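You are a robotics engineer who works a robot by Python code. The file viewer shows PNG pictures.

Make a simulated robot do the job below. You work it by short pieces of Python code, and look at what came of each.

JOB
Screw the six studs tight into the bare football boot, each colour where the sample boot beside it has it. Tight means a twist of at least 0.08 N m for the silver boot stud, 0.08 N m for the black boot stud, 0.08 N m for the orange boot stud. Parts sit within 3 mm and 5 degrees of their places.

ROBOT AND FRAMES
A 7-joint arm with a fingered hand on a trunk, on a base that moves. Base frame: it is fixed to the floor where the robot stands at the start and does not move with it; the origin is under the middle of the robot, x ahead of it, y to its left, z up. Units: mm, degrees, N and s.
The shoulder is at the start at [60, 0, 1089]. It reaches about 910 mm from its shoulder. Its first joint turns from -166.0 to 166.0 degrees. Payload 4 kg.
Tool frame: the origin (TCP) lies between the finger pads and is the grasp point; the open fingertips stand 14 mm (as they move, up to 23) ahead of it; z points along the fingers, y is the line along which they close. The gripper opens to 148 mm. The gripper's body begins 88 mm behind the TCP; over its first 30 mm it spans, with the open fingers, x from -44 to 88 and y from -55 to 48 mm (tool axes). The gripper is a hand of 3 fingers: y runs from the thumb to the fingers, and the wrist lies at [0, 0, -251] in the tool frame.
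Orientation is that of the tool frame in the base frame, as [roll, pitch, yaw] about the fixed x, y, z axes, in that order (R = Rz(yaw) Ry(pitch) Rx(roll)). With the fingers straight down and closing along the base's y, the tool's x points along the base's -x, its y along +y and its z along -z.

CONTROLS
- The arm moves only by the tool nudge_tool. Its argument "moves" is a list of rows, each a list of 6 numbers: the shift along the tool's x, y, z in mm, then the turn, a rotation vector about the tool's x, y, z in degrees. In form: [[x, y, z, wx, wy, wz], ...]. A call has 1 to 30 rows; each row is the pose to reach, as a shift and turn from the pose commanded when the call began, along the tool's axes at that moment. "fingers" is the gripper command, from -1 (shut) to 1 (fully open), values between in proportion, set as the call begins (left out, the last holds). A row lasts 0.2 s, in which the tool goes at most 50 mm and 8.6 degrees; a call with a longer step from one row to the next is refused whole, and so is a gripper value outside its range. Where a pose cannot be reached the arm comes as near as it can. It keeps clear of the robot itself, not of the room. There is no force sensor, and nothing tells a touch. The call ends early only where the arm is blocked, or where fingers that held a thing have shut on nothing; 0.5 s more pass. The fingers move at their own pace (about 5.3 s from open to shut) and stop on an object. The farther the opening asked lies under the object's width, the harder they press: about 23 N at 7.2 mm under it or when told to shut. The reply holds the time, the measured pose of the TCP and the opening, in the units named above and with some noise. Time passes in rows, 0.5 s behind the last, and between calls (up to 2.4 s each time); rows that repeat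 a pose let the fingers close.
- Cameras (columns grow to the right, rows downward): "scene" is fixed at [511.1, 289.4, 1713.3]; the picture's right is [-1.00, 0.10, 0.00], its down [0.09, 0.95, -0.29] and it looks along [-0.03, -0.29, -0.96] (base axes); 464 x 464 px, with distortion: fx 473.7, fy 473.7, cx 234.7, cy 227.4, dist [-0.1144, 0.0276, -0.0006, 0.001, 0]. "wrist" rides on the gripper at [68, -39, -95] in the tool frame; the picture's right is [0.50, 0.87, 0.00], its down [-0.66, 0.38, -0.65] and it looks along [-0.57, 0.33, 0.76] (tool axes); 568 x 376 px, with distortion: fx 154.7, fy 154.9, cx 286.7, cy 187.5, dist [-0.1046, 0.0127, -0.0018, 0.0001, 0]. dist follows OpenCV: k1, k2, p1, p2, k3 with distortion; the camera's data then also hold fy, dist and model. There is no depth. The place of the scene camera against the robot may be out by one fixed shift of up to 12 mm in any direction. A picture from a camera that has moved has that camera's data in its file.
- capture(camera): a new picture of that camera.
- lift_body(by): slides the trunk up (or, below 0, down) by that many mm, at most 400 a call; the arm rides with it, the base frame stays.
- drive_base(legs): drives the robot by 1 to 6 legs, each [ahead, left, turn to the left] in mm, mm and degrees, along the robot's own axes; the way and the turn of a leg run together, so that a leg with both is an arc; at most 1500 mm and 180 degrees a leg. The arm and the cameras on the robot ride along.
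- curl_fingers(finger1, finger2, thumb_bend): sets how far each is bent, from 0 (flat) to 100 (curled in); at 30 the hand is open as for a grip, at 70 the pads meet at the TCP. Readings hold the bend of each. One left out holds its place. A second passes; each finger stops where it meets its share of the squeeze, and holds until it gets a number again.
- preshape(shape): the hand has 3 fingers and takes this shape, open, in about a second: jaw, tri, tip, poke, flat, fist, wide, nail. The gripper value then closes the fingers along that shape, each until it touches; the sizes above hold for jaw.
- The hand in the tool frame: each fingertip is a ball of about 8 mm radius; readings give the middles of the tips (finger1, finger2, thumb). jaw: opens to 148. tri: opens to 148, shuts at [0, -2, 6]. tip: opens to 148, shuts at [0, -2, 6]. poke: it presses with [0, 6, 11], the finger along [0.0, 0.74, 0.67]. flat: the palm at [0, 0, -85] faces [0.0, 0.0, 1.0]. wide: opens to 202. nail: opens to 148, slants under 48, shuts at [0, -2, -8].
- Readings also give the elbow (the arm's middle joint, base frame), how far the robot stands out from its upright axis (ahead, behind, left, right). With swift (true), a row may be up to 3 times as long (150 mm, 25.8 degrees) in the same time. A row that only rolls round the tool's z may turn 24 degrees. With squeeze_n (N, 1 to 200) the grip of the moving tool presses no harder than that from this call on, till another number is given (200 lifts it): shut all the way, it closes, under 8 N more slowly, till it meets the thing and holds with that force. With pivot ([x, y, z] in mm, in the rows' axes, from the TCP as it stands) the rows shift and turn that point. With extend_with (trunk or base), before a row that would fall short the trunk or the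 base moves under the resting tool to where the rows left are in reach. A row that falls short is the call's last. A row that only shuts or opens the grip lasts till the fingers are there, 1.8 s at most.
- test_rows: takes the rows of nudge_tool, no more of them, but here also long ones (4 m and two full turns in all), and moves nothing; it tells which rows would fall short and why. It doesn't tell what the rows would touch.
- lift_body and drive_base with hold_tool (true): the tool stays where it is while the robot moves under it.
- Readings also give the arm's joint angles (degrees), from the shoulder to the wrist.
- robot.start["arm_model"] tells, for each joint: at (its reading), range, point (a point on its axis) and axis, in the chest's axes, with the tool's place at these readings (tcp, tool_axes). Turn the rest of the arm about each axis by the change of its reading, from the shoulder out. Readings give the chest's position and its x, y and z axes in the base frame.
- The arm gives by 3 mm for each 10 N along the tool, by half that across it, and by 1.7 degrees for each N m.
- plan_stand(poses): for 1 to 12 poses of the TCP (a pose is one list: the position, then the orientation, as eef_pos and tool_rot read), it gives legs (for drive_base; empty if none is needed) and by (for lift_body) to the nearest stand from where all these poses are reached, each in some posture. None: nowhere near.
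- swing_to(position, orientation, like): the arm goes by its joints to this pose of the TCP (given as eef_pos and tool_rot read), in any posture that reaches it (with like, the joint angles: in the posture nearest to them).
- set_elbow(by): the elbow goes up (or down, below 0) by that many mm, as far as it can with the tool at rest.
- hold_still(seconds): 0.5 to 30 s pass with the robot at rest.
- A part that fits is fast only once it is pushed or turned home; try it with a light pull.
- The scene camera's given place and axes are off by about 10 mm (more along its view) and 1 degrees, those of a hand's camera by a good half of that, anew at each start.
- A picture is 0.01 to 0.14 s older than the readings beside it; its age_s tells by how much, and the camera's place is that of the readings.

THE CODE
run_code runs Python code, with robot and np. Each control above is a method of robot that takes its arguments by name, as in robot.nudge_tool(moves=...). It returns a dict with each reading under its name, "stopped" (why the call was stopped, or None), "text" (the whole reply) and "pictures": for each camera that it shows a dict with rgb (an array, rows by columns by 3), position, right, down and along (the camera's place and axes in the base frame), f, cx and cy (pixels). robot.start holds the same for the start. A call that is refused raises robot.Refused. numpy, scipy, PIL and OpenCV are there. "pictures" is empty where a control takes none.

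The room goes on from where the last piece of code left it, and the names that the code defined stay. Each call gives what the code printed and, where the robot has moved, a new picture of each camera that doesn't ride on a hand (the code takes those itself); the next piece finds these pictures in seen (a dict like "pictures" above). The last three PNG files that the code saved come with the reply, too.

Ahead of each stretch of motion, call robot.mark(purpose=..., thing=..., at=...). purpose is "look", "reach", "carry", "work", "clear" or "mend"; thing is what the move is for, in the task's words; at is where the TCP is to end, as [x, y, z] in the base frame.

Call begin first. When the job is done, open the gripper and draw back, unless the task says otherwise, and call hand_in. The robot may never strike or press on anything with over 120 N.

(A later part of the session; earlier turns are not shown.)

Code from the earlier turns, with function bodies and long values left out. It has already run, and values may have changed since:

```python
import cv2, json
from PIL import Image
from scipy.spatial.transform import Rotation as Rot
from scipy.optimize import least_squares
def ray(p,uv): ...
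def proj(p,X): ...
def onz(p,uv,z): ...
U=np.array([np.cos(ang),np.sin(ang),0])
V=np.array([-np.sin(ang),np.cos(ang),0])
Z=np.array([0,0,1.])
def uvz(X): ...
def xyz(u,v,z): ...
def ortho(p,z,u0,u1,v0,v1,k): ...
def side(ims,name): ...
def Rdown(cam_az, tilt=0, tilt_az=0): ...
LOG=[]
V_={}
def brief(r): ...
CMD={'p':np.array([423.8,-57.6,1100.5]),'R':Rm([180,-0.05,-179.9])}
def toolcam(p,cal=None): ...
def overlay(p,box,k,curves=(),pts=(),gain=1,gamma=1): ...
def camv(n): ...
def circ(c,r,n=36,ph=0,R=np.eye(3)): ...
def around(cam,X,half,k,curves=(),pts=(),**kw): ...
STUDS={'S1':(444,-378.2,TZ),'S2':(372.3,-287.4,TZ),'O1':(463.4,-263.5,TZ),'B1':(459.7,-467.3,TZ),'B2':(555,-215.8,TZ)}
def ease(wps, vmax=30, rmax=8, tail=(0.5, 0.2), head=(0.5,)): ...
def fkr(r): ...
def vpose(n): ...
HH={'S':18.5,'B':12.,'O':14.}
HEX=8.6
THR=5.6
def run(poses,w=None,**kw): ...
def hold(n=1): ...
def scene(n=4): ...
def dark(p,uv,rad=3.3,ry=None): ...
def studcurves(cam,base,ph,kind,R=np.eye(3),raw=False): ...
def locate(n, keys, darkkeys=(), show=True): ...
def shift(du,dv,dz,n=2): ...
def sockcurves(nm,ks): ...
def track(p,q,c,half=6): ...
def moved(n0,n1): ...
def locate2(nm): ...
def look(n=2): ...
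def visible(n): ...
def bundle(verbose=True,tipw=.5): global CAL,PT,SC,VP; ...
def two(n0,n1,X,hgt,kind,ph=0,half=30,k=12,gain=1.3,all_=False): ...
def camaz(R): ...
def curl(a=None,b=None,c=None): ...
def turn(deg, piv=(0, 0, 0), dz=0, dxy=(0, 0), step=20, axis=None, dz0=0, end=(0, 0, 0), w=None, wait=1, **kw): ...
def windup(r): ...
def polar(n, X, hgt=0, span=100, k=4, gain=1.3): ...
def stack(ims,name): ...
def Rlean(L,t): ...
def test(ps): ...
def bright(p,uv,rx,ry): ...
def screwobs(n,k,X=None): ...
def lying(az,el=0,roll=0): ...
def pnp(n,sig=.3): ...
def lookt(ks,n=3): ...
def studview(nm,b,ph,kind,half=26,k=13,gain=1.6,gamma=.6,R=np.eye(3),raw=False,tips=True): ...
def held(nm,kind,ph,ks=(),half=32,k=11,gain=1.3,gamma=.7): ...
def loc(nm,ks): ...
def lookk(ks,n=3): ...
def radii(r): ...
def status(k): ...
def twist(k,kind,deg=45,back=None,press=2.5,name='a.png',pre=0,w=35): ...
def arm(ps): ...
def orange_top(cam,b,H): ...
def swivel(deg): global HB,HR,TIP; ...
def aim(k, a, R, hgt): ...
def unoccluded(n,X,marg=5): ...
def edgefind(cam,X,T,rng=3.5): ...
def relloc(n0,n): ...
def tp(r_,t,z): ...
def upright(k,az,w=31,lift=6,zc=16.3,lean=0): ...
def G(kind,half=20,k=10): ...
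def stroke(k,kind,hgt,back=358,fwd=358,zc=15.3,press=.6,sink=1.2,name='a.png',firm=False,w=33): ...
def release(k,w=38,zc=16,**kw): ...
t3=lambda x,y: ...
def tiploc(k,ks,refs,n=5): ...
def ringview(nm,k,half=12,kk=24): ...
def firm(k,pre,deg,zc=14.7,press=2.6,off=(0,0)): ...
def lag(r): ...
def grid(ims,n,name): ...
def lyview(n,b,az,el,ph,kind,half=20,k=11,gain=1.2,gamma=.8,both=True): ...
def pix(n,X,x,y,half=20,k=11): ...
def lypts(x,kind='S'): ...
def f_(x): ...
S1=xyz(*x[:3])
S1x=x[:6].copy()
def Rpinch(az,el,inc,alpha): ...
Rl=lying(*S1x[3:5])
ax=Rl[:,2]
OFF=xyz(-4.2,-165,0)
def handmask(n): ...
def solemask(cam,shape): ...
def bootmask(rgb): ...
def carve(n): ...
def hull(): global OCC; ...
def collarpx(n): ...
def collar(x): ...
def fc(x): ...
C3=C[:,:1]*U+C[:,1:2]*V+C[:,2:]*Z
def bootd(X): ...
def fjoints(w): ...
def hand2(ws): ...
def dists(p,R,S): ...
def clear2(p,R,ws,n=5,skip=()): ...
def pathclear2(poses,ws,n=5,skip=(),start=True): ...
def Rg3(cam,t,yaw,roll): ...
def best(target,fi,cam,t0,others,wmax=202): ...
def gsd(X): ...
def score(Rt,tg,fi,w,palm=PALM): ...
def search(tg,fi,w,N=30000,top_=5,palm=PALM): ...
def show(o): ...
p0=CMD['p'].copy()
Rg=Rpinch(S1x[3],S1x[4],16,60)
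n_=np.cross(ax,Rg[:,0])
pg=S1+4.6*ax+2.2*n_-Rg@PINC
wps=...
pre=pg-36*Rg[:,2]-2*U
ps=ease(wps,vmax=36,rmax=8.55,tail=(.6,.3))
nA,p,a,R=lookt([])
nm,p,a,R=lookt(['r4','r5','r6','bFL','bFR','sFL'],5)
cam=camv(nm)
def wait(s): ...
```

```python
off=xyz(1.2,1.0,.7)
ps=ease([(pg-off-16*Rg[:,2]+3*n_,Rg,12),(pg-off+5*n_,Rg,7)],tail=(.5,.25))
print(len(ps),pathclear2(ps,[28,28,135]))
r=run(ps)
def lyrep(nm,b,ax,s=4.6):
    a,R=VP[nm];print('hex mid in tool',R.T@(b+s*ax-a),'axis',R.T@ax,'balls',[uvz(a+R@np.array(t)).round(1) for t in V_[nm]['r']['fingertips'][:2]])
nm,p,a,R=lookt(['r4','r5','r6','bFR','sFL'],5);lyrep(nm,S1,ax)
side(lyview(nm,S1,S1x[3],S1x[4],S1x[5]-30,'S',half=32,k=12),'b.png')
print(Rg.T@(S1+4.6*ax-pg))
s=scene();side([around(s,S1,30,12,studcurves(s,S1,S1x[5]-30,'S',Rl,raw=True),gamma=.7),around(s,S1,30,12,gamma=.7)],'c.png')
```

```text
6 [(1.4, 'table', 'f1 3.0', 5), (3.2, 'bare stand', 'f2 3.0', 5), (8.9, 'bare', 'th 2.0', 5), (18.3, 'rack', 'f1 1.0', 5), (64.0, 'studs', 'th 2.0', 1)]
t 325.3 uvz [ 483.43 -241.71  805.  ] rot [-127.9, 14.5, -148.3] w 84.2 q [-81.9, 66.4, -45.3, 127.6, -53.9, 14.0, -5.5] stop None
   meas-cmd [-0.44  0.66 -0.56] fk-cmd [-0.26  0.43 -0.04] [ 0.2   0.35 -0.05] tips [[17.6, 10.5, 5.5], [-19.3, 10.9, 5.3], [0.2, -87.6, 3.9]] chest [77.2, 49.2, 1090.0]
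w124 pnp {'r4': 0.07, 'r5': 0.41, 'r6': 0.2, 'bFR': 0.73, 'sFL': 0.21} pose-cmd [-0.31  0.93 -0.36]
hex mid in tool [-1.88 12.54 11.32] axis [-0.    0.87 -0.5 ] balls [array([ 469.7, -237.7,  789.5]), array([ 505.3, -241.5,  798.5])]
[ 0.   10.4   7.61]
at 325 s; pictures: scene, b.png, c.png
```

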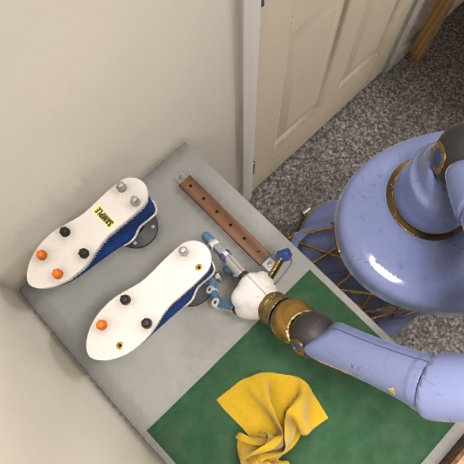

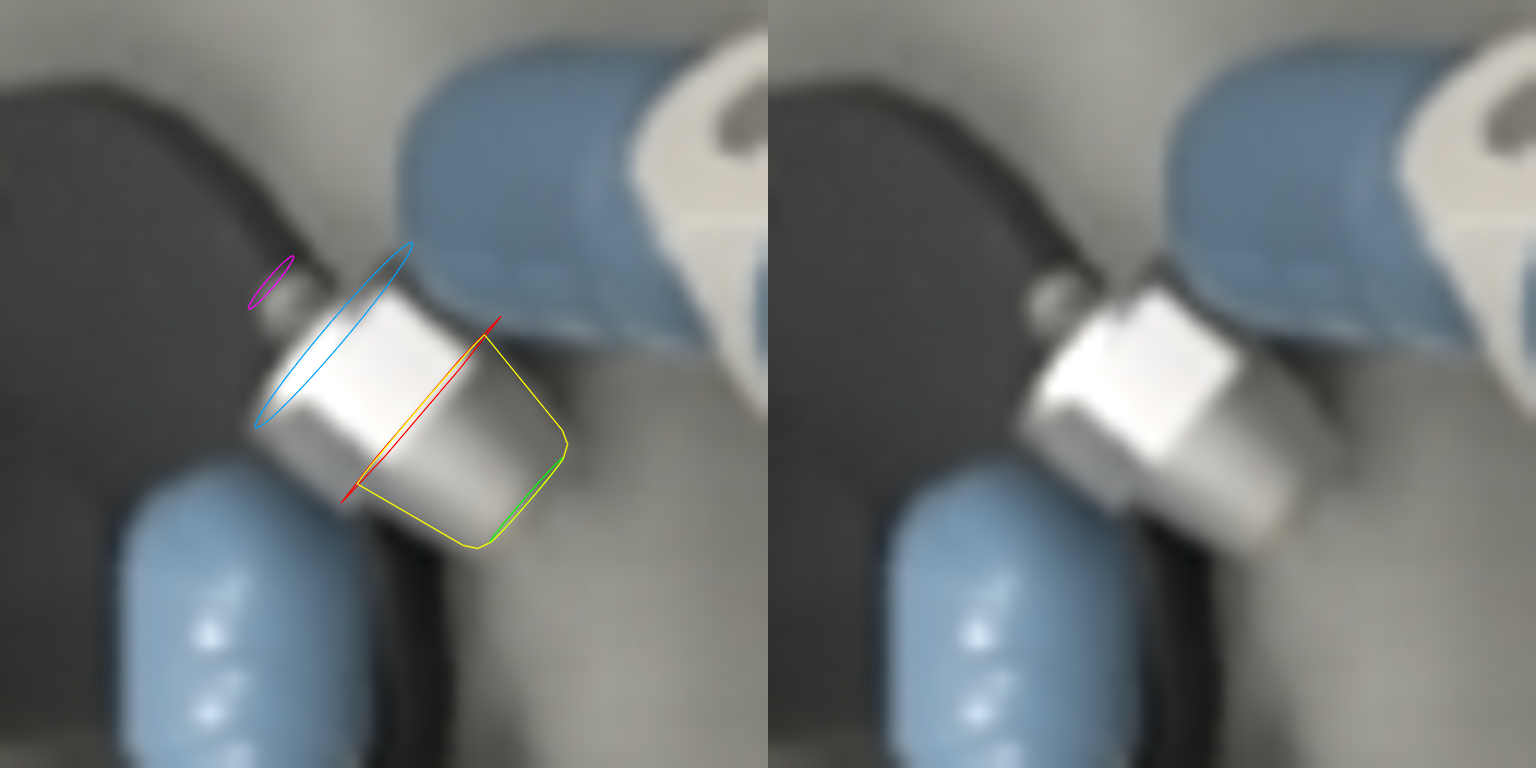

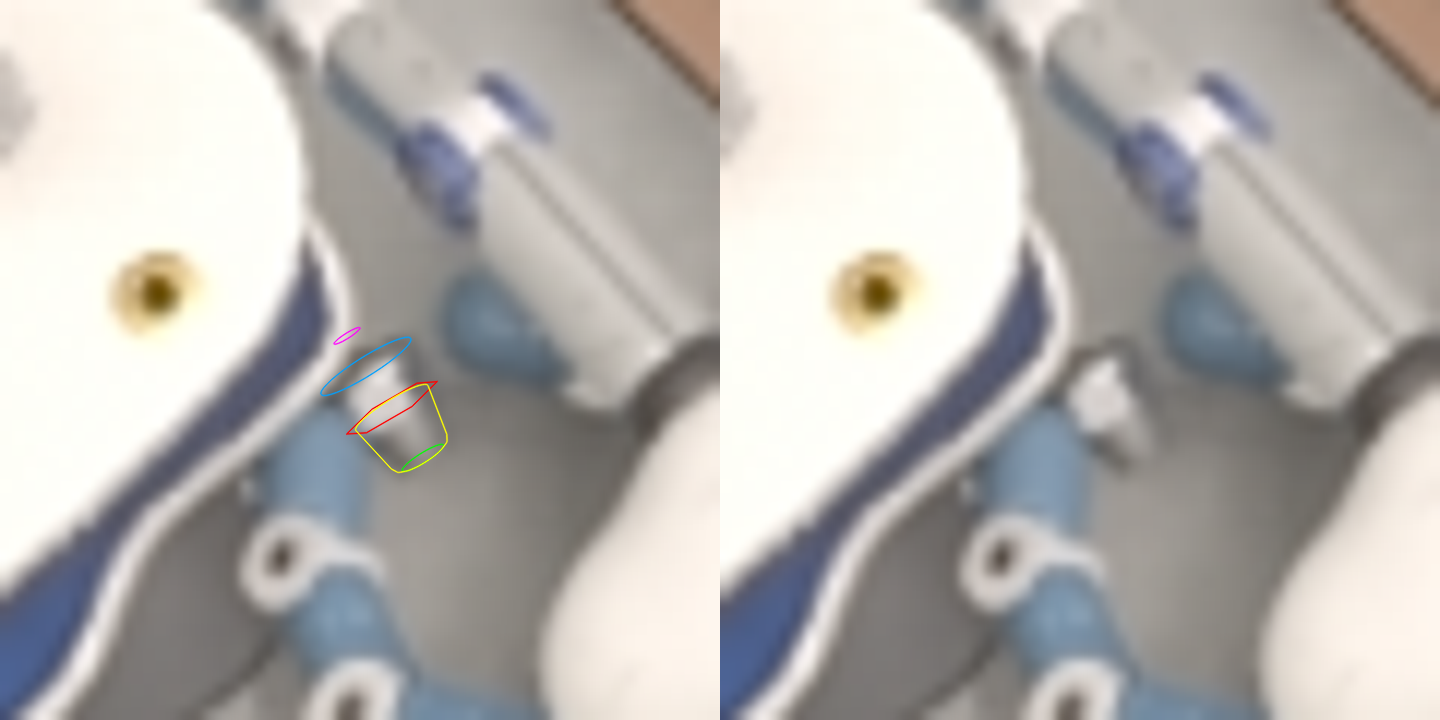

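```python
d=uvz(CMD['R']@np.array([-1.3,2.3,3.6]));print(d)
r=run(shift(*d,2))
nm,p,a,R=lookt(['r4','r5','r6','bFR','sFL'],5);lyrep(nm,S1,ax)
side(lyview(nm,S1,S1x[3],S1x[4],S1x[5]-30,'S',half=32,k=12),'a.png')
FE2={'f1dip':(336,159),'f2dip':(288,221)}
def moved2(n0,n1,**kw): print('moved',{k:track(V_[n0],V_[n1],c).round(2).tolist() for k,c in {**FE2,**kw}.items()})
moved2('w124',nm)
```

```text
[ 2.11 -1.7  -3.55]
t 326.1 uvz [ 486.06 -244.04  803.5 ] rot [-127.9, 14.4, -148.4] w 82.5 q [-81.2, 66.4, -45.0, 127.0, -53.9, 14.2, -5.8] stop None
   meas-cmd [0.07 0.03 1.49] fk-cmd [-0.09  1.01  2.  ] [ 0.36  0.38 -0.12] tips [[18.4, 7.8, 5.0], [-19.3, 10.9, 5.3], [0.2, -87.6, 3.9]] chest [77.0, 49.2, 1090.0]
w125 pnp {'r4': 0.1, 'r5': 0.41, 'r6': 0.2, 'bFR': 0.58, 'sFL': 0.16} pose-cmd [-0.71  1.41  1.83]
hex mid in tool [-0.48 11.74  9.46] axis [-0.    0.87 -0.5 ] balls [array([ 469.9, -240. ,  790.4]), array([ 507. , -242.7,  797.1])]
moved {'f1dip': [-1.26, -1.07, 0.99], 'f2dip': [0.0, 0.0, 1.0]}
at 326 s; pictures: scene, a.png
```

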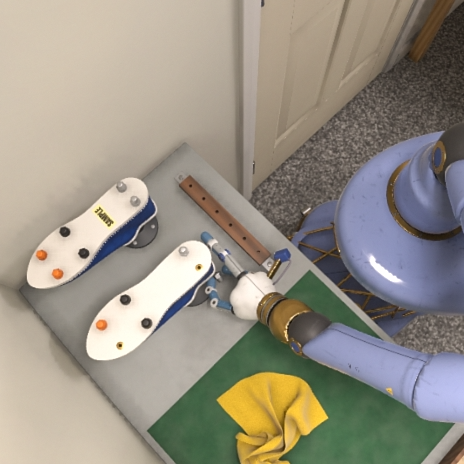

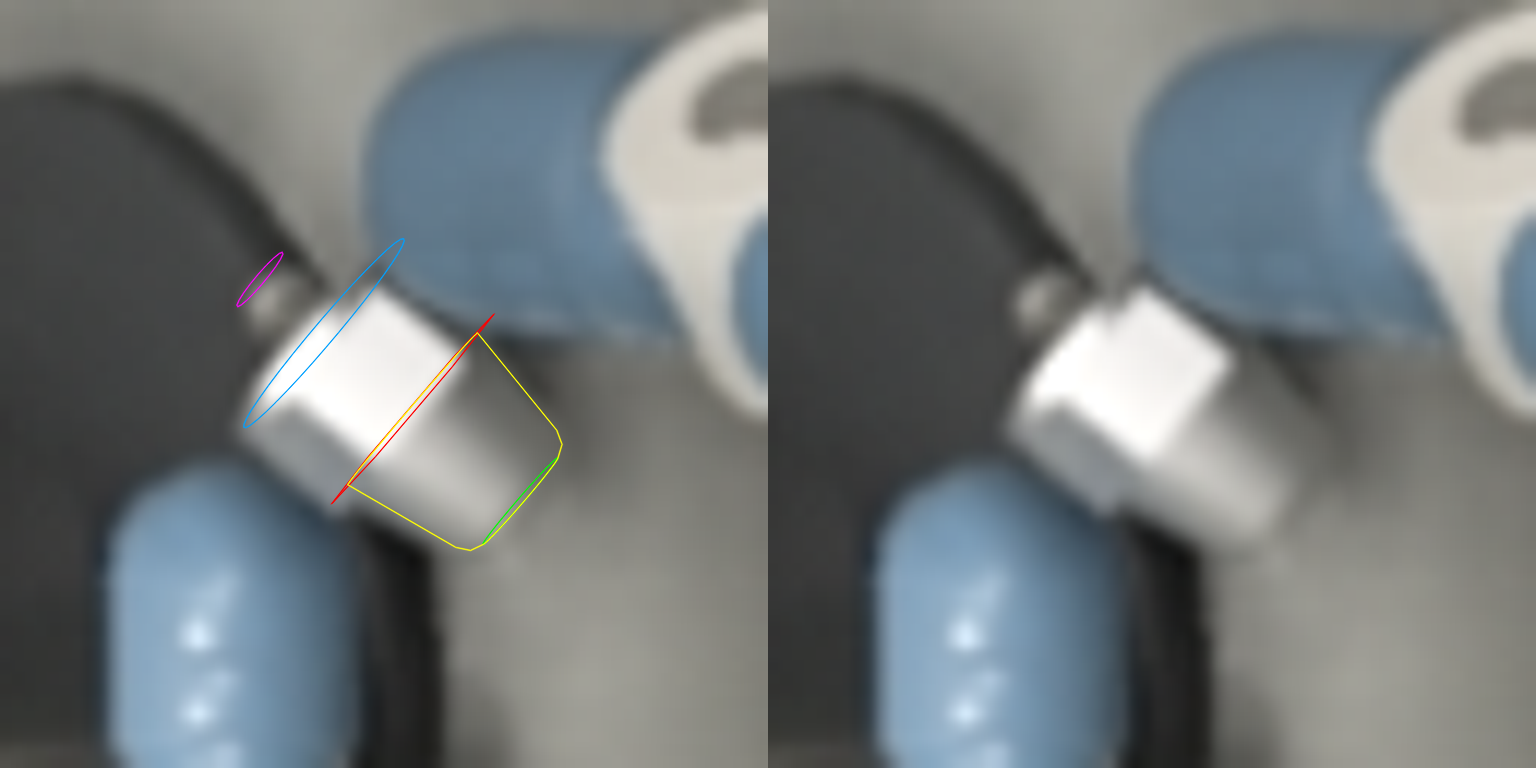

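```python
def about(piv,axis,deg,d=(0,0,0),n=2):
    c=CMD['p']+CMD['R']@np.array(piv,float);o=[]
    for i in range(1,n+1):
        Q=Rot.from_rotvec(np.array(axis)*deg*i/n,degrees=True).as_matrix();o.append((c+Q@(CMD['p']-c)+xyz(*d)*i/n,Q@CMD['R']))
    return o
hax=lying(S1x[3],0)[:,2]
ps=about([18.4,9,5.5],hax,4,(.3,-.3,.7))
print([uvz(ps[-1][0]+ps[-1][1]@np.array(t)-CMD['p']-CMD['R']@np.array(t)) for t in LOG[-1]['fingertips']],clear2(ps[-1][0]+xyz(-.7,1.4,1.8),ps[-1][1],[28,28,155]))
```

```text
[array([ 0.38, -0.32,  0.72]), array([ 0.78, -0.41, -1.86]), array([ 5.7 , -1.51,  0.24])] [(-0.4, 'bare stand', 'f2 3.0'), (0.4, 'table', 'f1 3.0'), (2.9, 'bare', 'th 1.8'), (20.6, 'rack', 'f1 1.0'), (57.3, 'studs', 'th 1.8')]
at 326 s; pictures: none, as the robot has not moved
```

```python
r=run(about([18.4,9,5.5],hax,3,(.3,-.3,.5)))
nm,p,a,R=lookt(['r4','r5','r6','bFR','sFL'],5);lyrep(nm,S1,ax);moved2('w124',nm);npre=nm
r=curl(70,65)
nm,p,a,R=lookt(['r4','r5','r6','bFR','sFL'],5);lyrep(nm,S1,ax);moved2('w124',nm)
side(lyview(npre,S1,S1x[3],S1x[4],S1x[5]-30,'S',half=28,k=10)[:1]+lyview(nm,S1,S1x[3],S1x[4],S1x[5]-30,'S',half=28,k=10),'b.png')
```

```text
t 327.0 uvz [ 485.8  -242.44  803.7 ] rot [-128.0, 11.9, -148.6] w 83.3 q [-78.1, 64.2, -42.5, 125.6, -53.8, 17.5, -9.6] stop None
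   meas-cmd [-1.22  2.1   2.01] fk-cmd [0.26 0.63 2.01] [ 0.01 -0.1  -0.19] tips [[18.4, 7.8, 5.0], [-18.5, 10.2, 4.6], [0.2, -87.6, 3.9]] chest [77.1, 49.3, 1090.0]
w126 pnp {'r4': 0.2, 'r5': 0.36, 'r6': 0.24, 'bFR': 0.96, 'sFL': 0.11} pose-cmd [-0.35  1.16  1.89]
hex mid in tool [ 0.29 11.56  8.73] axis [-0.01  0.87 -0.5 ] balls [array([ 470.8, -240.5,  790.8]), array([ 507.2, -243.2,  796.7])]
moved {'f1dip': [-0.7, -0.33, 0.99], 'f2dip': [-0.76, -0.17, 0.99]}
t 328.1 uvz [ 485.72 -242.37  803.4 ] rot [-128.0, 12.0, -148.5] w 82.9 q [-78.1, 64.3, -42.5, 125.6, -53.8, 17.5, -9.6] stop None
   tips [[16.3, 9.0, 5.7], [-14.7, 8.8, 6.2], [0.2, -87.6, 3.9]] r [18.6, 17.1, 87.6] [65.0, 65.0, 31.0]
w127 pnp {'r4': 0.18, 'r5': 0.34, 'r6': 0.24, 'bFR': 0.87, 'sFL': 0.08} pose-cmd [-0.41  1.19  1.41]
hex mid in tool [ 0.13 11.2   8.46] axis [-0.01  0.87 -0.5 ] balls [array([ 473. , -240.6,  789.4]), array([ 503.1, -244.8,  795.6])]
moved {'f1dip': [-3.94, 2.07, 0.99], 'f2dip': [0.03, -3.26, 0.98]}
at 328 s; pictures: scene, b.png
```

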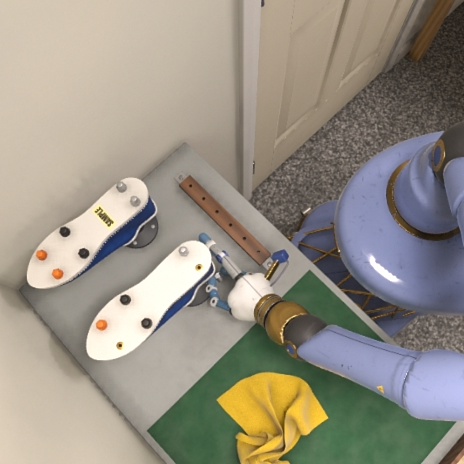

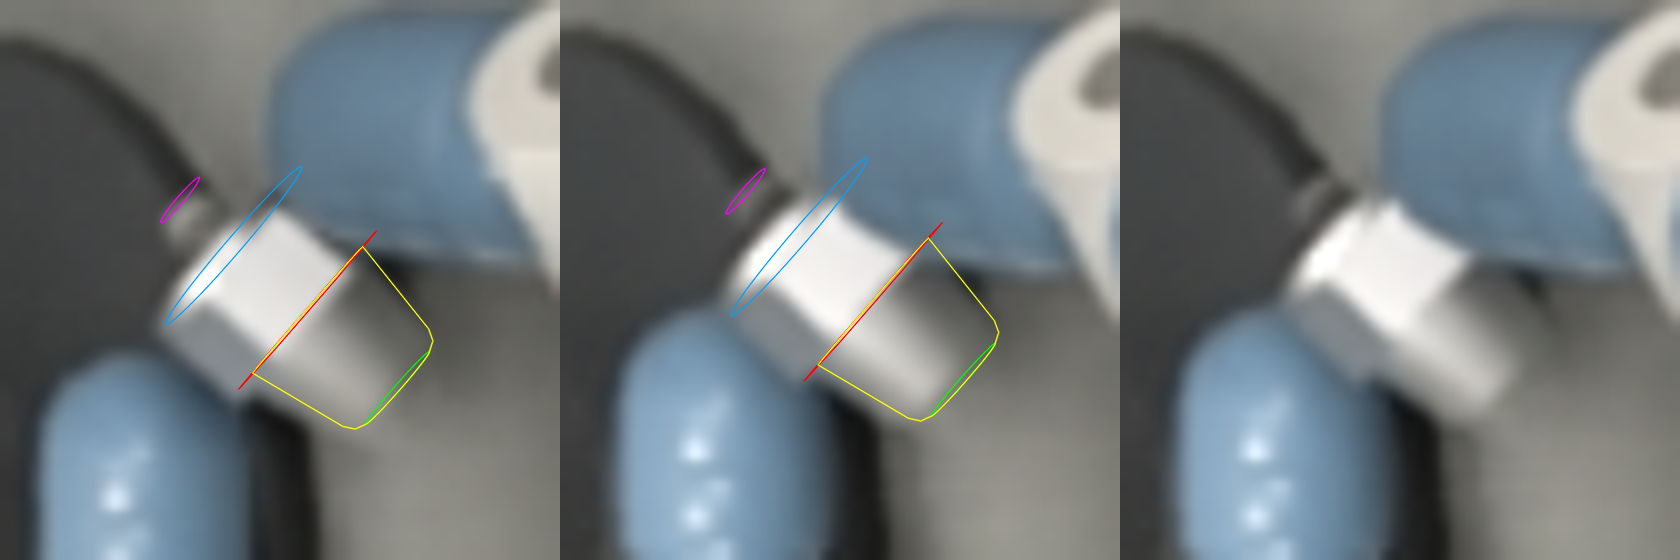

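```python
r=curl(72,72)
n0=nm;nm,p,a,R=lookt(['r4','r5','r6','bFR','sFL'],5);lyrep(nm,S1,ax);moved2(n0,nm,stud=(302,183))
side(lyview(nm,S1,S1x[3],S1x[4],S1x[5]-30,'S',half=28,k=12),'c.png')
```

```text
t 329.0 uvz [ 485.64 -242.31  803.3 ] rot [-128.0, 11.9, -148.5] w 82.7 q [-78.1, 64.3, -42.5, 125.6, -53.8, 17.5, -9.5] stop None
   tips [[15.4, 8.3, 6.1], [-14.9, 8.3, 7.2], [0.2, -87.6, 3.9]] r [17.5, 17.1, 87.6] [65.0, 65.0, 31.0]
w128 pnp {'r4': 0.2, 'r5': 0.32, 'r6': 0.2, 'bFR': 1.05, 'sFL': 0.08} pose-cmd [-0.43  1.19  1.34]
hex mid in tool [ 0.1  11.15  8.42] axis [-0.01  0.87 -0.5 ] balls [array([ 473.8, -241.4,  789.8]), array([ 503.2, -245.9,  795.3])]
moved {'f1dip': [-1.23, 0.17, 0.99], 'f2dip': [-0.93, -1.5, 0.99], 'stud': [-1.23, -1.0, 0.96]}
at 329 s; pictures: scene, c.png
```

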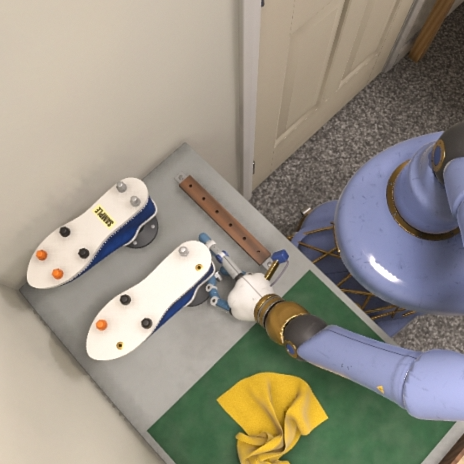

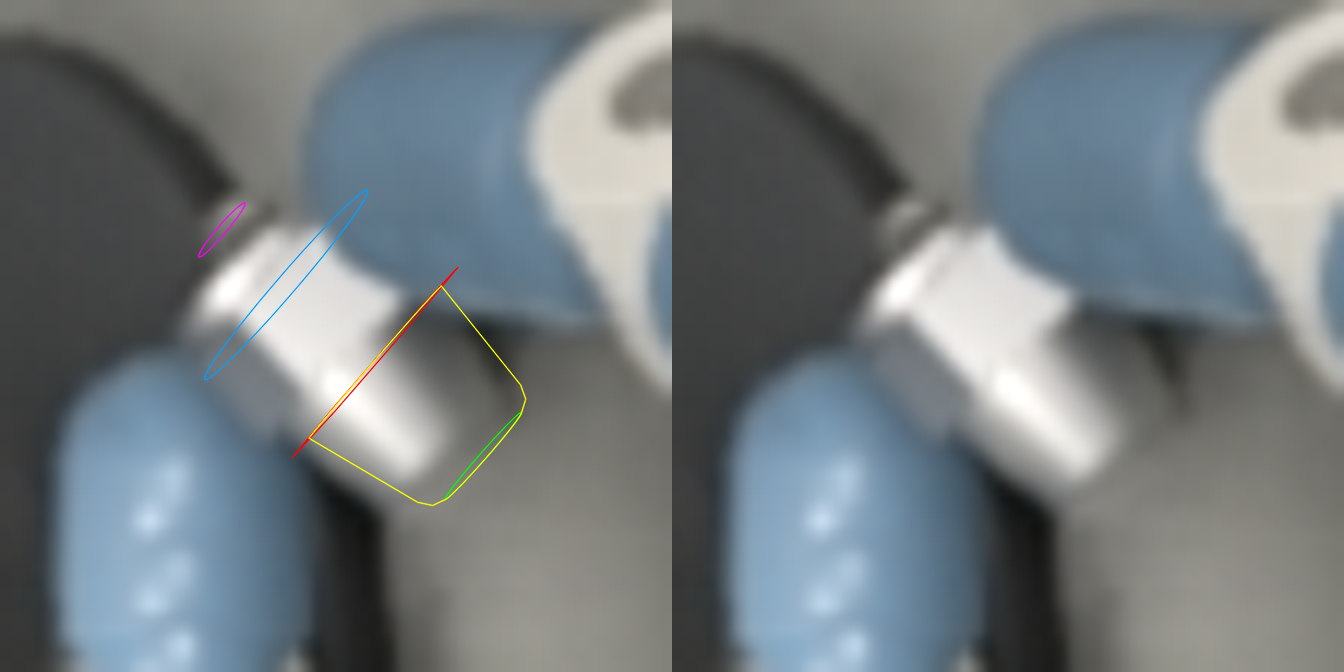

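```python
robot.mark(purpose='carry',thing='silver boot stud',at=list(PT['hL']+10*Z))
p0=CMD['p'].copy()
ps=ease([(p0+xyz(-1.5,2,6),None,5),(p0+xyz(-6,26,14),None,12)],tail=(.5,))
print(pathclear2(ps,[20,20,155]))
r=run(ps)
n0=nm;nm,p,a,R=lookt(['r4','r5','r6','bFR','sFL'],6);moved2(n0,nm,stud=(301,182))
side([around(toolcam(V_[n]),np.array([0,10,6.]),28,12,gain=1.1,gamma=.8) for n in (n0,nm)],'a.png')
s=scene();sA=s;around(s,a,30,12,gamma=.7).save('b.png')
```

```text
[(-0.3, 'bare stand', 'f2 3.0', 0), (1.3, 'table', 'f1 3.0', 0), (3.8, 'bare', 'th 1.8', 0), (20.8, 'rack', 'f1 1.0', 0), (55.7, 'studs', 'th 1.8', 1)]
t 330.4 uvz [ 480.96 -217.44  815.8 ] rot [-128.0, 12.0, -148.5] w 82.9 q [-80.6, 60.1, -40.4, 127.3, -52.0, 21.8, -10.4] stop None
   meas-cmd [-0.06  1.09  0.11] fk-cmd [ 0.8   0.76 -0.56] [ 0.01 -0.1  -0.13] tips [[14.8, 8.7, 6.9], [-15.2, 9.5, 7.9], [0.2, -87.6, 3.9]] chest [77.2, 49.2, 1090.0]
w129 pnp {'r4': 0.11, 'r5': 0.05, 'r6': 0.07, 'bFR': 0.68, 'sFL': 0.18} pose-cmd [ 0.4   0.64 -1.23]
moved {'f1dip': [0.2, 0.07, 0.99], 'f2dip': [0.3, -0.17, 0.98], 'stud': [0.87, 0.24, 0.96]}
at 330 s; pictures: scene, a.png, b.png
```

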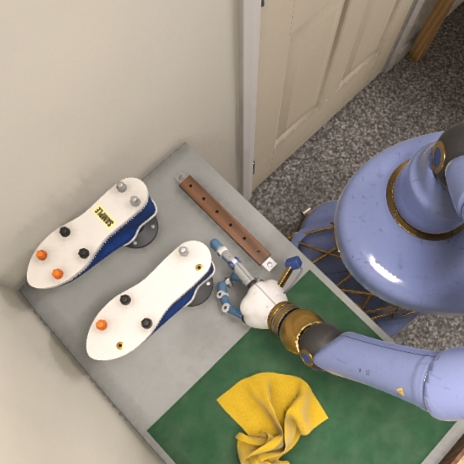

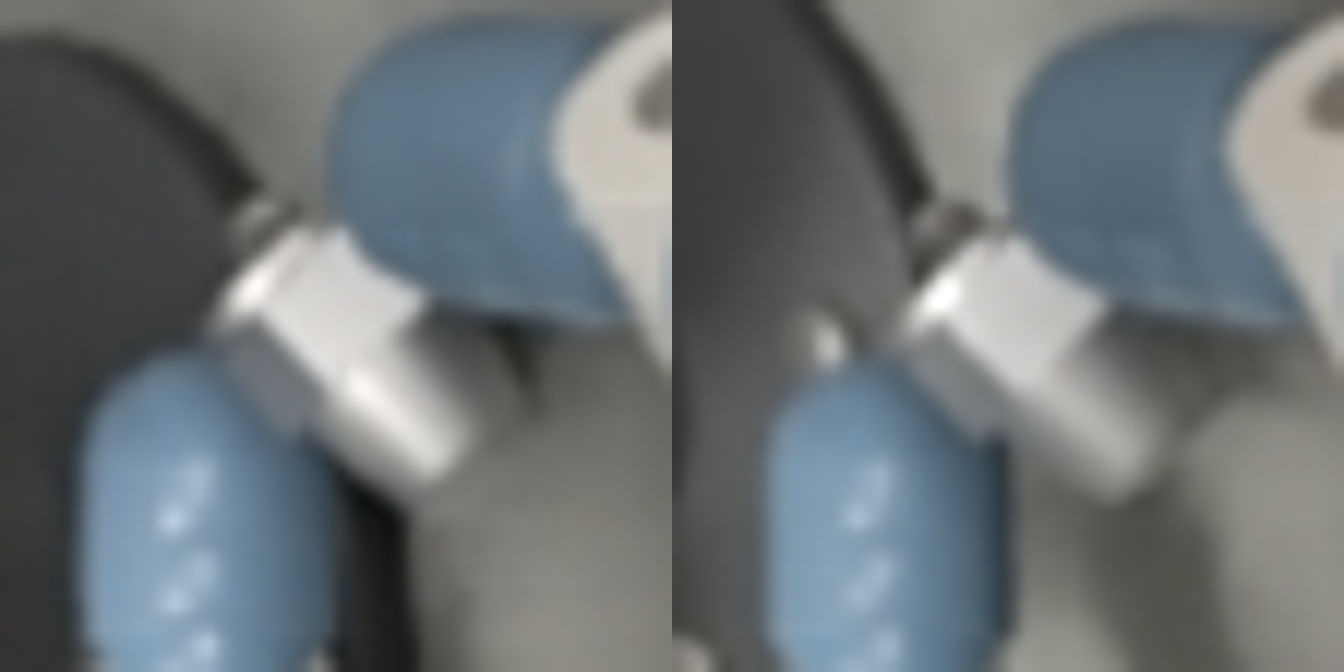

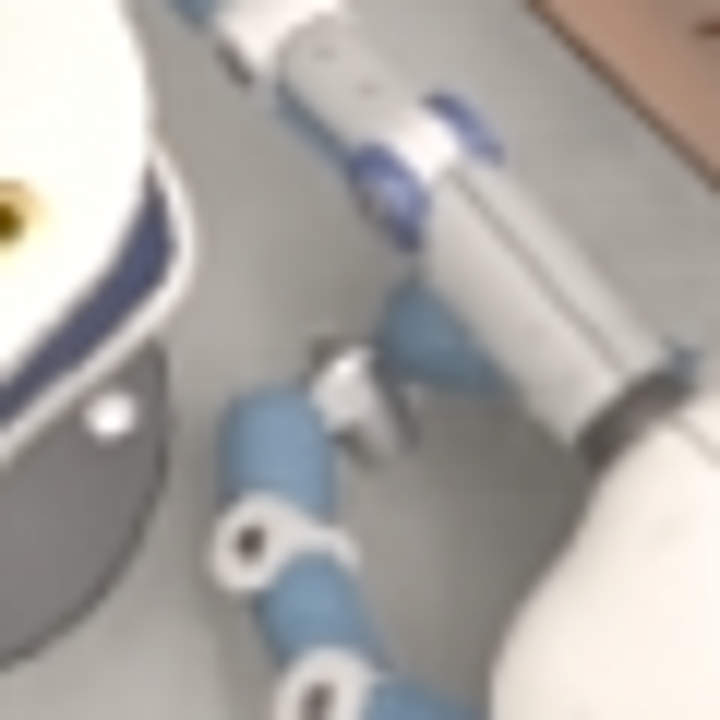

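```python
n0=nm;r=wait(1.0);nm,p,a,R=lookt(['r4','r5','r6','sFL'],8);moved2(n0,nm,stud=(301,182))
tc=toolcam(p);cc0=proj(tc,np.array([0,10,6.]))[0].round()
FT={k:cc0-28+(np.array(q)+.5)/12-.5 for k,q in dict(A=(350,388),A0=(278,315),C=(433,300),C0=(348,240),B=(308,437),B0=(233,352),T=(268,220),H=(488,462)).items()}
a8,R8=VP['w128'];HR0=R8.T@Rl@Rot.from_rotvec([0,0,S1x[5]],degrees=True).as_matrix();M0=R8.T@(S1+4.6*ax-a8)
def hpts(x,kind='S'):
    Rh=Rot.from_rotvec(x[3:6],degrees=True).as_matrix()@HR0;b=x[:3]-4.6*Rh[:,2]
    cr=lambda t,z:b+8.75*(np.cos(np.radians(t))*Rh[:,0]+np.sin(np.radians(t))*Rh[:,1])+z*Rh[:,2]
    return dict(C=cr(0,HEX),A=cr(60,HEX),B=cr(120,HEX),C0=cr(0,1.2),A0=cr(60,1.2),B0=cr(120,1.2),T=b-4.8*Rh[:,2],H=b+HH[kind]*Rh[:,2]),b,Rh
def f_(x):
    P_,b,Rh=hpts(x);return np.r_[(proj(tc,[P_[k] for k in FT])-list(FT.values())).ravel()/.6,(x[0]+.4)/.4,x[3:]/6]
s_=least_squares(f_,np.r_[M0,0,0,0],loss='soft_l1');_,HB,HR=hpts(s_.x);TIP=HB-THR*HR[:,2];print(s_.x,np.abs(s_.fun).round(1),HR[:,2])
nn=np.cross(HR[:,2],[1,0,0]);print('flat normal',HR@[np.cos(-.5236),np.sin(-.5236),0],'ball offsets n,s',[((np.array(t)-HB)@nn,(np.array(t)-HB)@HR[:,2]) for t in r['fingertips'][:2]])
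def held2(nm,kind,ks=(),half=28,k=12,gain=1.1,gamma=.8,s=None):
    cam=camv(nm) if s is None else s;a,R=VP[nm];b=a+R@HB;cs=studcurves(cam,b,-30,kind,R@HR,raw=True)+[(proj(cam,circ(PT[k_],r_)),(0,255,255)) for k_ in ks for r_ in(2.7,6.6)]
    return [around(cam,b,half,k,cs,gain=gain,gamma=gamma),around(cam,b,half,k,gain=gain,gamma=gamma)]
side(held2(nm,'S')+held2(nm,'S',half=16,k=20,s=sA)[:1],'c.png')
```

```text
t 331.4 uvz [ 481.18 -217.49  815.5 ] rot [-128.0, 11.9, -148.5] w 82.9 q [-80.5, 60.1, -40.3, 127.2, -51.9, 21.9, -10.5] stop None
   tips [[14.8, 8.7, 6.9], [-15.2, 9.5, 7.9], [0.2, -87.6, 3.9]] [65.0, 64.0, 31.0]
w130 pnp {'r4': 0.16, 'r5': 0.02, 'r6': 0.04, 'sFL': 0.09} pose-cmd [ 0.24  0.94 -1.06]
moved {'f1dip': [0.0, 0.0, 1.0], 'f2dip': [0.0, 0.0, 1.0], 'stud': [0.0, 0.0, 1.0]}
[-0.52 11.82 10.88 -4.46  3.96  2.19] [0.9 0.7 1.3 0.2 0.9 0.4 2.1 2.3 0.4 0.1 0.2 1.5 0.3 0.3 0.5 1.  0.3 0.7 0.7 0.4] [-0.08  0.83 -0.56]
flat normal [ 1.    0.08 -0.03] ball offsets n,s [(np.float64(5.027562524360989), np.float64(2.9946213638952006)), (np.float64(3.7553093670435187), np.float64(5.557049027563603))]
at 331 s; pictures: scene, c.png
```

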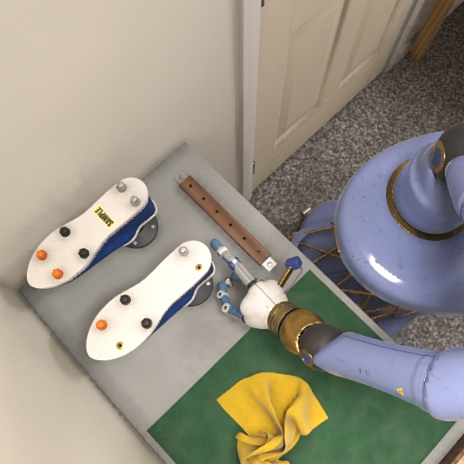

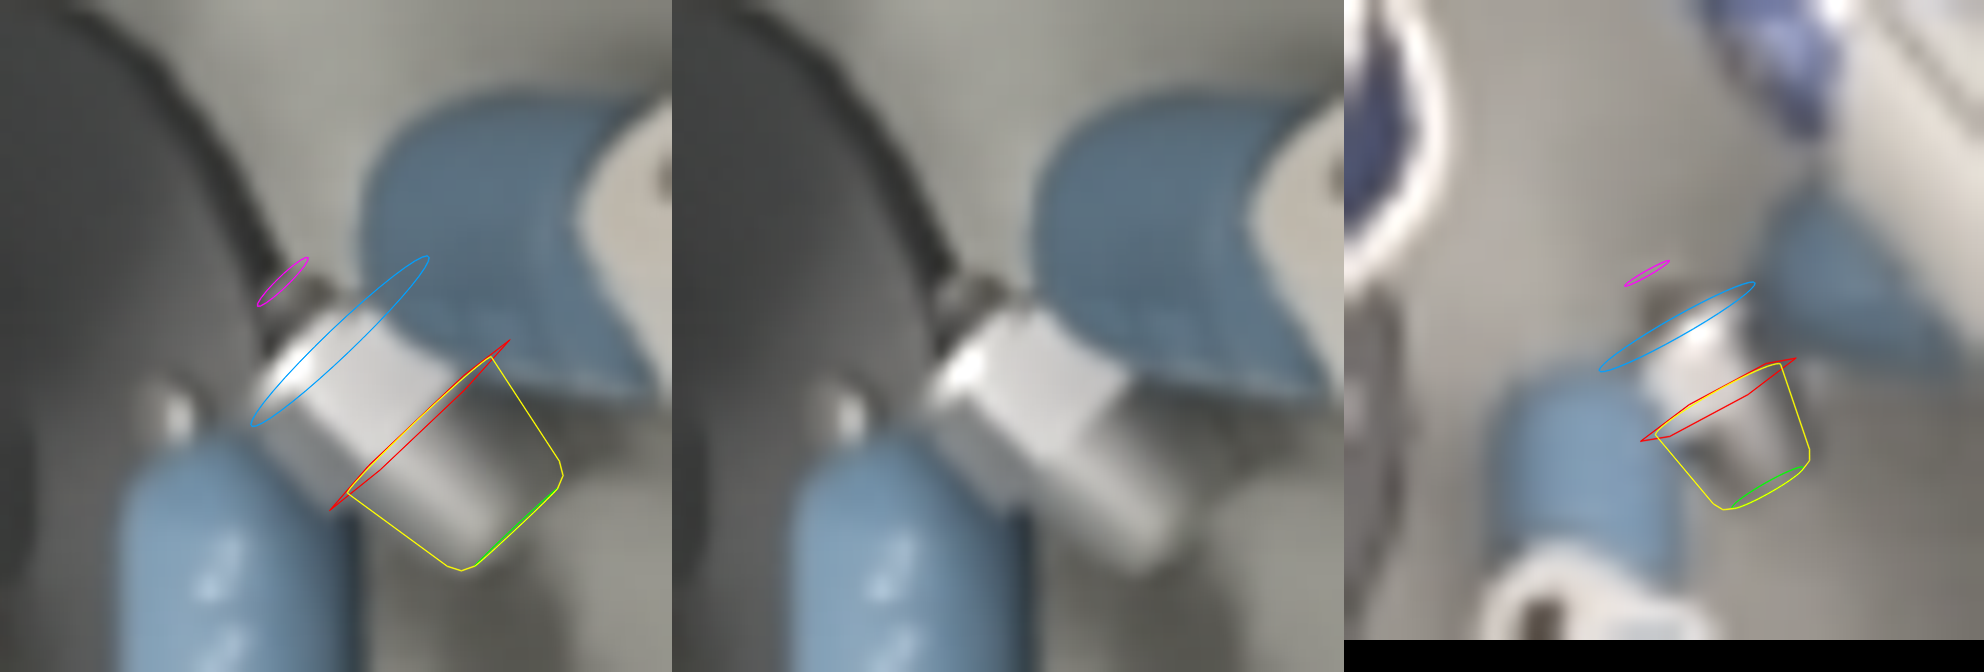

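```python
o,d=ray(tc,proj(tc,HB+4.6*HR[:,2])[0]);HB=HB-.9*d;TIP=HB-THR*HR[:,2];print(HB+4.6*HR[:,2])
def Rins(L):
    R_=Rdown(L-60,56,L);ax_=R_@HR[:,2];w_=np.cross(ax_,Z);return Rot.from_rotvec(w_/np.linalg.norm(w_)*np.arccos(ax_@Z)).as_matrix()@R_
Ri=Rins(95);pi=PT['hL']+6*Z-Ri@TIP-xyz(.5,.8,0)
p0=CMD['p'].copy();STUDS.pop('S1',None)
wps=[(p0+xyz(-2,18,14),None,16),(xyz(490,-190,885),Rdown(135,52,95)),(xyz(505,-200,950),Rdown(75,54,95)),(pi+xyz(0,22,22),Ri,22),(pi+xyz(0,0,9),Ri,14),(pi,Ri,7)]
ps=ease(wps,vmax=30,rmax=8.4,tail=(.5,.25))
print(len(ps),pathclear2(ps,[20,20,155]),clear2(pi-8*Z,Ri,[20,20,155]));arm(ps);print(test(ps),camaz(Ri))
```

```text
[-0.07 11.48 10.18]
26 [(6.8, 'bare', 'f1 3.0', 25), (16.2, 'table', 'f1 3.0', 0), (23.6, 'bare stand', 'f2 3.0', 0), (26.5, 'studs', 'f2 3.0', 24), (33.7, 'rack', 'f1 1.5', 0)] [(-1.2, 'bare', 'f1 3.0'), (26.5, 'studs', 'f2 3.0'), (61.8, 'bare stand', 'th 3.0'), (74.4, 'table', 'th 3.0'), (103.2, 'rack', 'th 3.0')]
4 [-87.  54. -45. 129. -42.  24.   3.] 0.0 elbow [ 349.  152. 1265.] wrist [ 472.    2. 1005.]
9 [-95.  53. -55. 131. -28.  23.  27.] 0.0 elbow [ 319.  172. 1275.] wrist [ 473.    7. 1041.]
14 [-101.   54.  -66.  130.  -13.   25.   48.] 0.0 elbow [ 298.  188. 1275.] wrist [ 482.    3. 1081.]
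19 [-103.   60.  -74.  126.    2.   29.   71.] 0.0 elbow [ 299.  206. 1249.] wrist [ 500.   -3. 1102.]
24 [-98.  64. -73. 125.   8.  26.  78.] 0.0 elbow [ 325.  200. 1227.] wrist [ 507.  -29. 1085.]
25 [-98.  64. -73. 125.   8.  26.  78.] 0.0 elbow [ 326.  200. 1226.] wrist [ 507.  -29. 1083.]
every row is in reach
fingertips at the last pose, as now bent (base frame): [[568.0, 137.0, 946.0], [547.0, 115.0, 947.0], [514.0, 163.0, 868.0]]
True 23.67959282371902
at 331 s; pictures: scene
```

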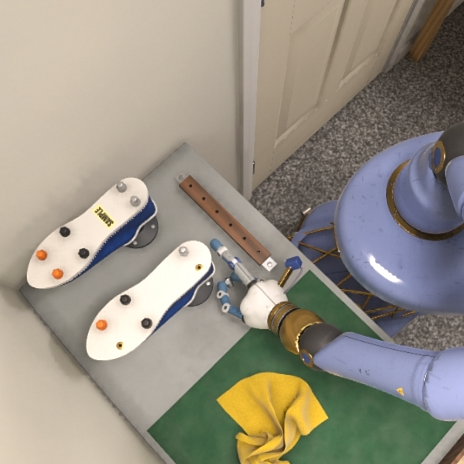

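```python
r=run(ps)
n0=nm;nm,p,a,R=lookt([],6);moved2(n0,nm,stud=(301,182));print('tip-socket',uvz(a+R@TIP-PT['hL']))
s=scene(8)
side(held2(nm,'S',['hL'],half=32,k=12),'a.png');side(held2(nm,'S',['hL'],half=32,k=12,s=s,gain=1,gamma=1),'b.png')
overlay(p,(0,0,568,376),2,pts=proj(camv(nm),[PT[k] for k in ('r1','r2','r3','r4','r5','r6','bFL','hL')])).save('c.png')
```

```text
t 337.0 uvz [ 513.32 -236.66  943.6 ] rot [124.1, 4.8, 43.3] w 82.9 q [-97.4, 64.2, -72.8, 124.9, 7.5, 26.2, 78.9] stop None
   meas-cmd [-0.45  0.39  0.81] fk-cmd [0.46 0.59 0.45] [-0.01  0.12 -0.01] tips [[14.8, 8.7, 6.9], [-15.2, 9.5, 7.9], [0.2, -87.6, 3.9]] chest [77.3, 49.2, 1090.0]
w131 moved {'f1dip': [-3.07, 2.97, 0.62], 'f2dip': [0.73, 0.2, 0.95], 'stud': [5.03, 4.9, 0.32]}
tip-socket [-0.1  -0.32  6.5 ]
at 337 s; pictures: scene, a.png, b.png, c.png
```

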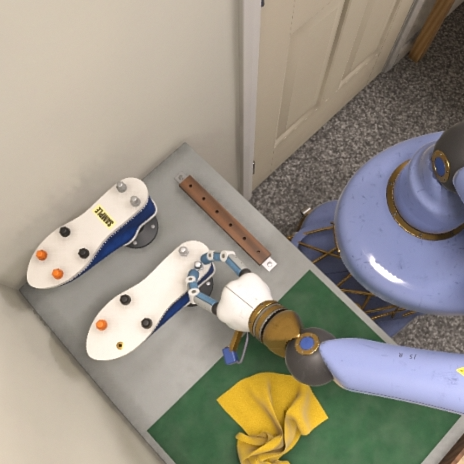

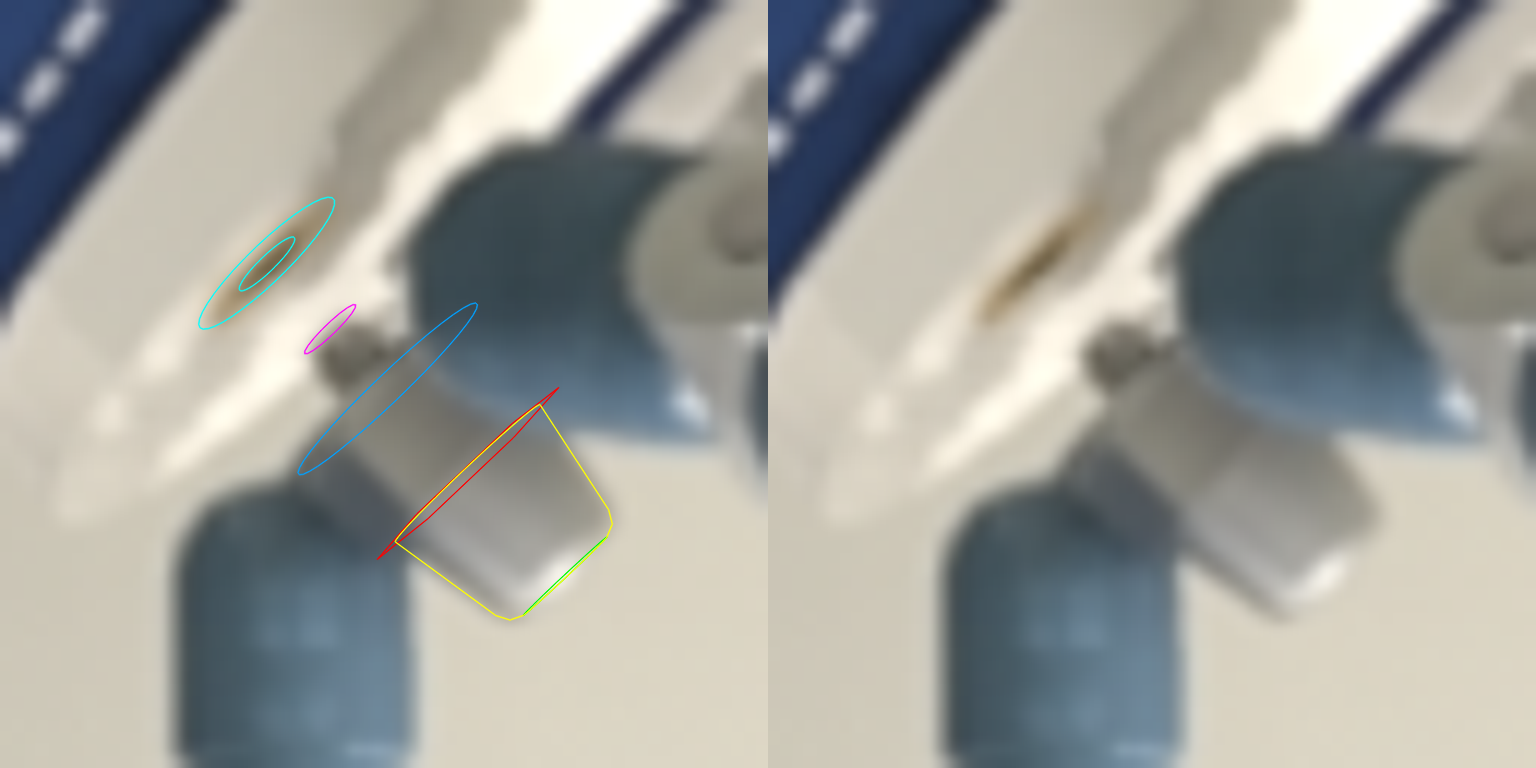

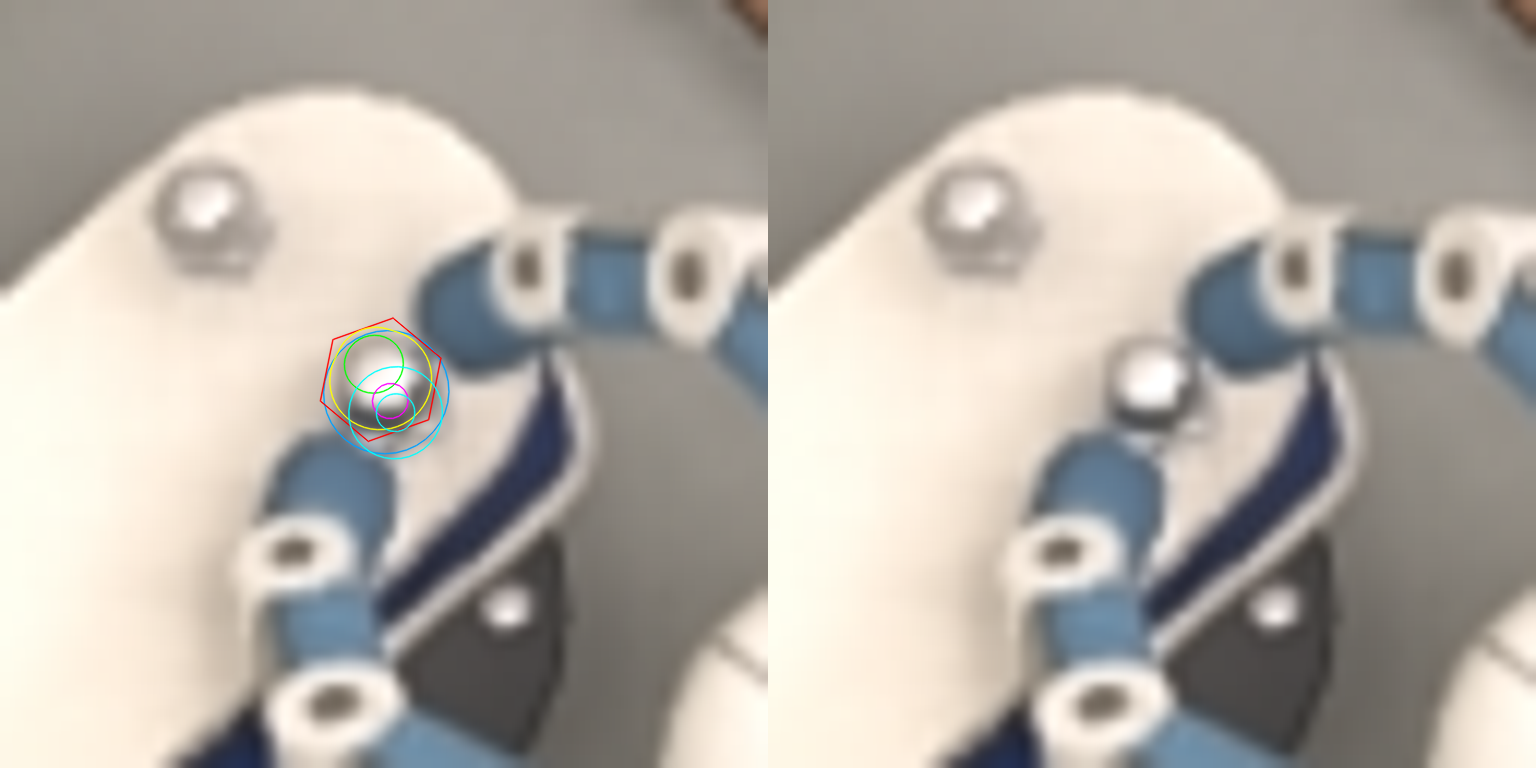

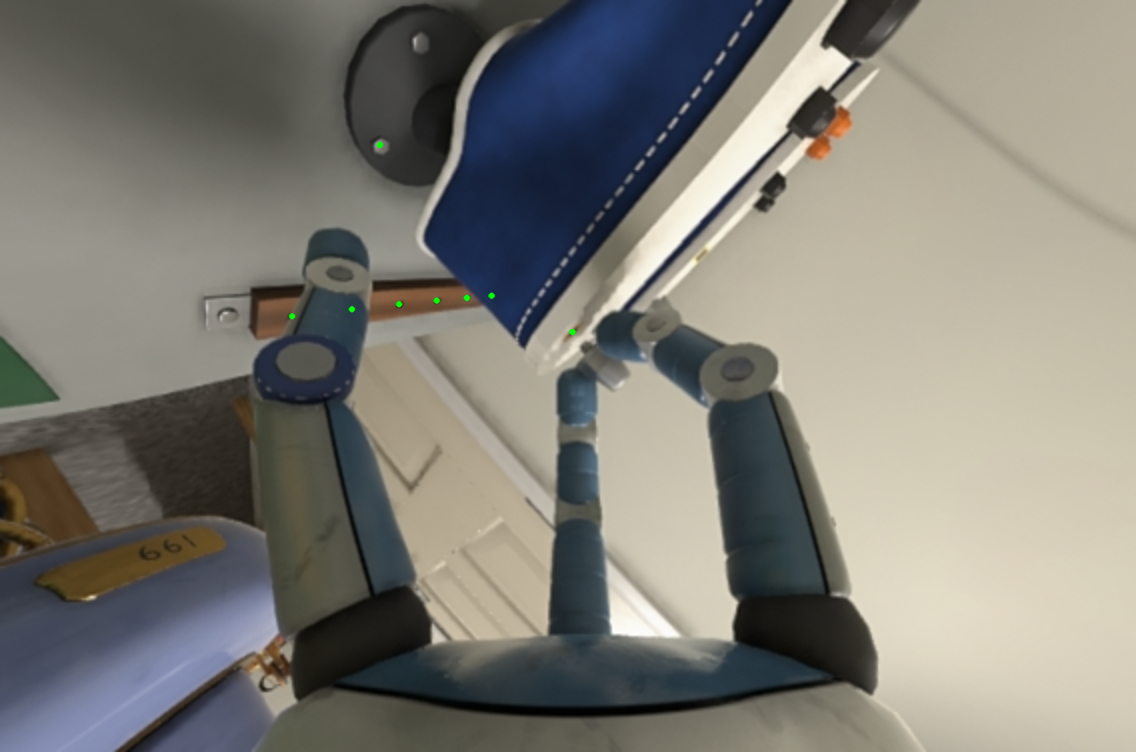

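```python
nm,p,a,R=lookk(['r2','r3','r4','bFL','bRL','hL'],8);print('tip-socket',uvz(a+R@TIP-PT['hL']),uvz(R@HR[:,2]))
s=scene(12)
def sview(s,b,kind='S',ph=0,Rr=np.eye(3),raw=False,h=12,gain=1,gamma=1):
    # the scene picture projected on the plane h over the stud's base, 30 px per mm; up is inward, left is left
    u,v,z=uvz(b);im=ortho(s,z+h,u-14,u+14,v-14,v+14,20);im=(255*(np.clip(im*float(gain),0,255)/255)**gamma).astype(np.uint8);o=im.copy()
    for c,col in studcurves(s,b,ph,kind,Rr,raw):
        X=np.array([uvz(onz(s,q,z+h)) for q in c]);cv2.polylines(o,[np.c_[(v+14-X[:,1])*20,(u+14-X[:,0])*20].round().astype(np.int32)],True,col,1,cv2.LINE_AA)
    return [Image.fromarray(o),Image.fromarray(im)]
grid(sview(s,a+R@HB,ph=-30,Rr=R@HR,raw=True,gamma=1.6)+sview(s,PT['hR'],gamma=3)+sview(s,PT['hL']+OFF,gamma=3)[:1]+sview(sA,PT['hL'],h=0)[:1],3,'a.png')
print('socket in scene',dark(sA,proj(sA,PT['hL'])[0],2.6,2.6)-proj(sA,PT['hL'])[0])
```

```text
w132 pnp {'r2': 0.03, 'r3': 0.05, 'r4': 0.05, 'bFL': 0.4, 'bRL': 0.12, 'hL': 0.05} pose-cmd [0.17 0.92 0.24]
tip-socket [-0.35  0.1   6.27] [-0.  0.  1.]
socket in scene [0.2  0.18]
at 337 s; pictures: a.png
```

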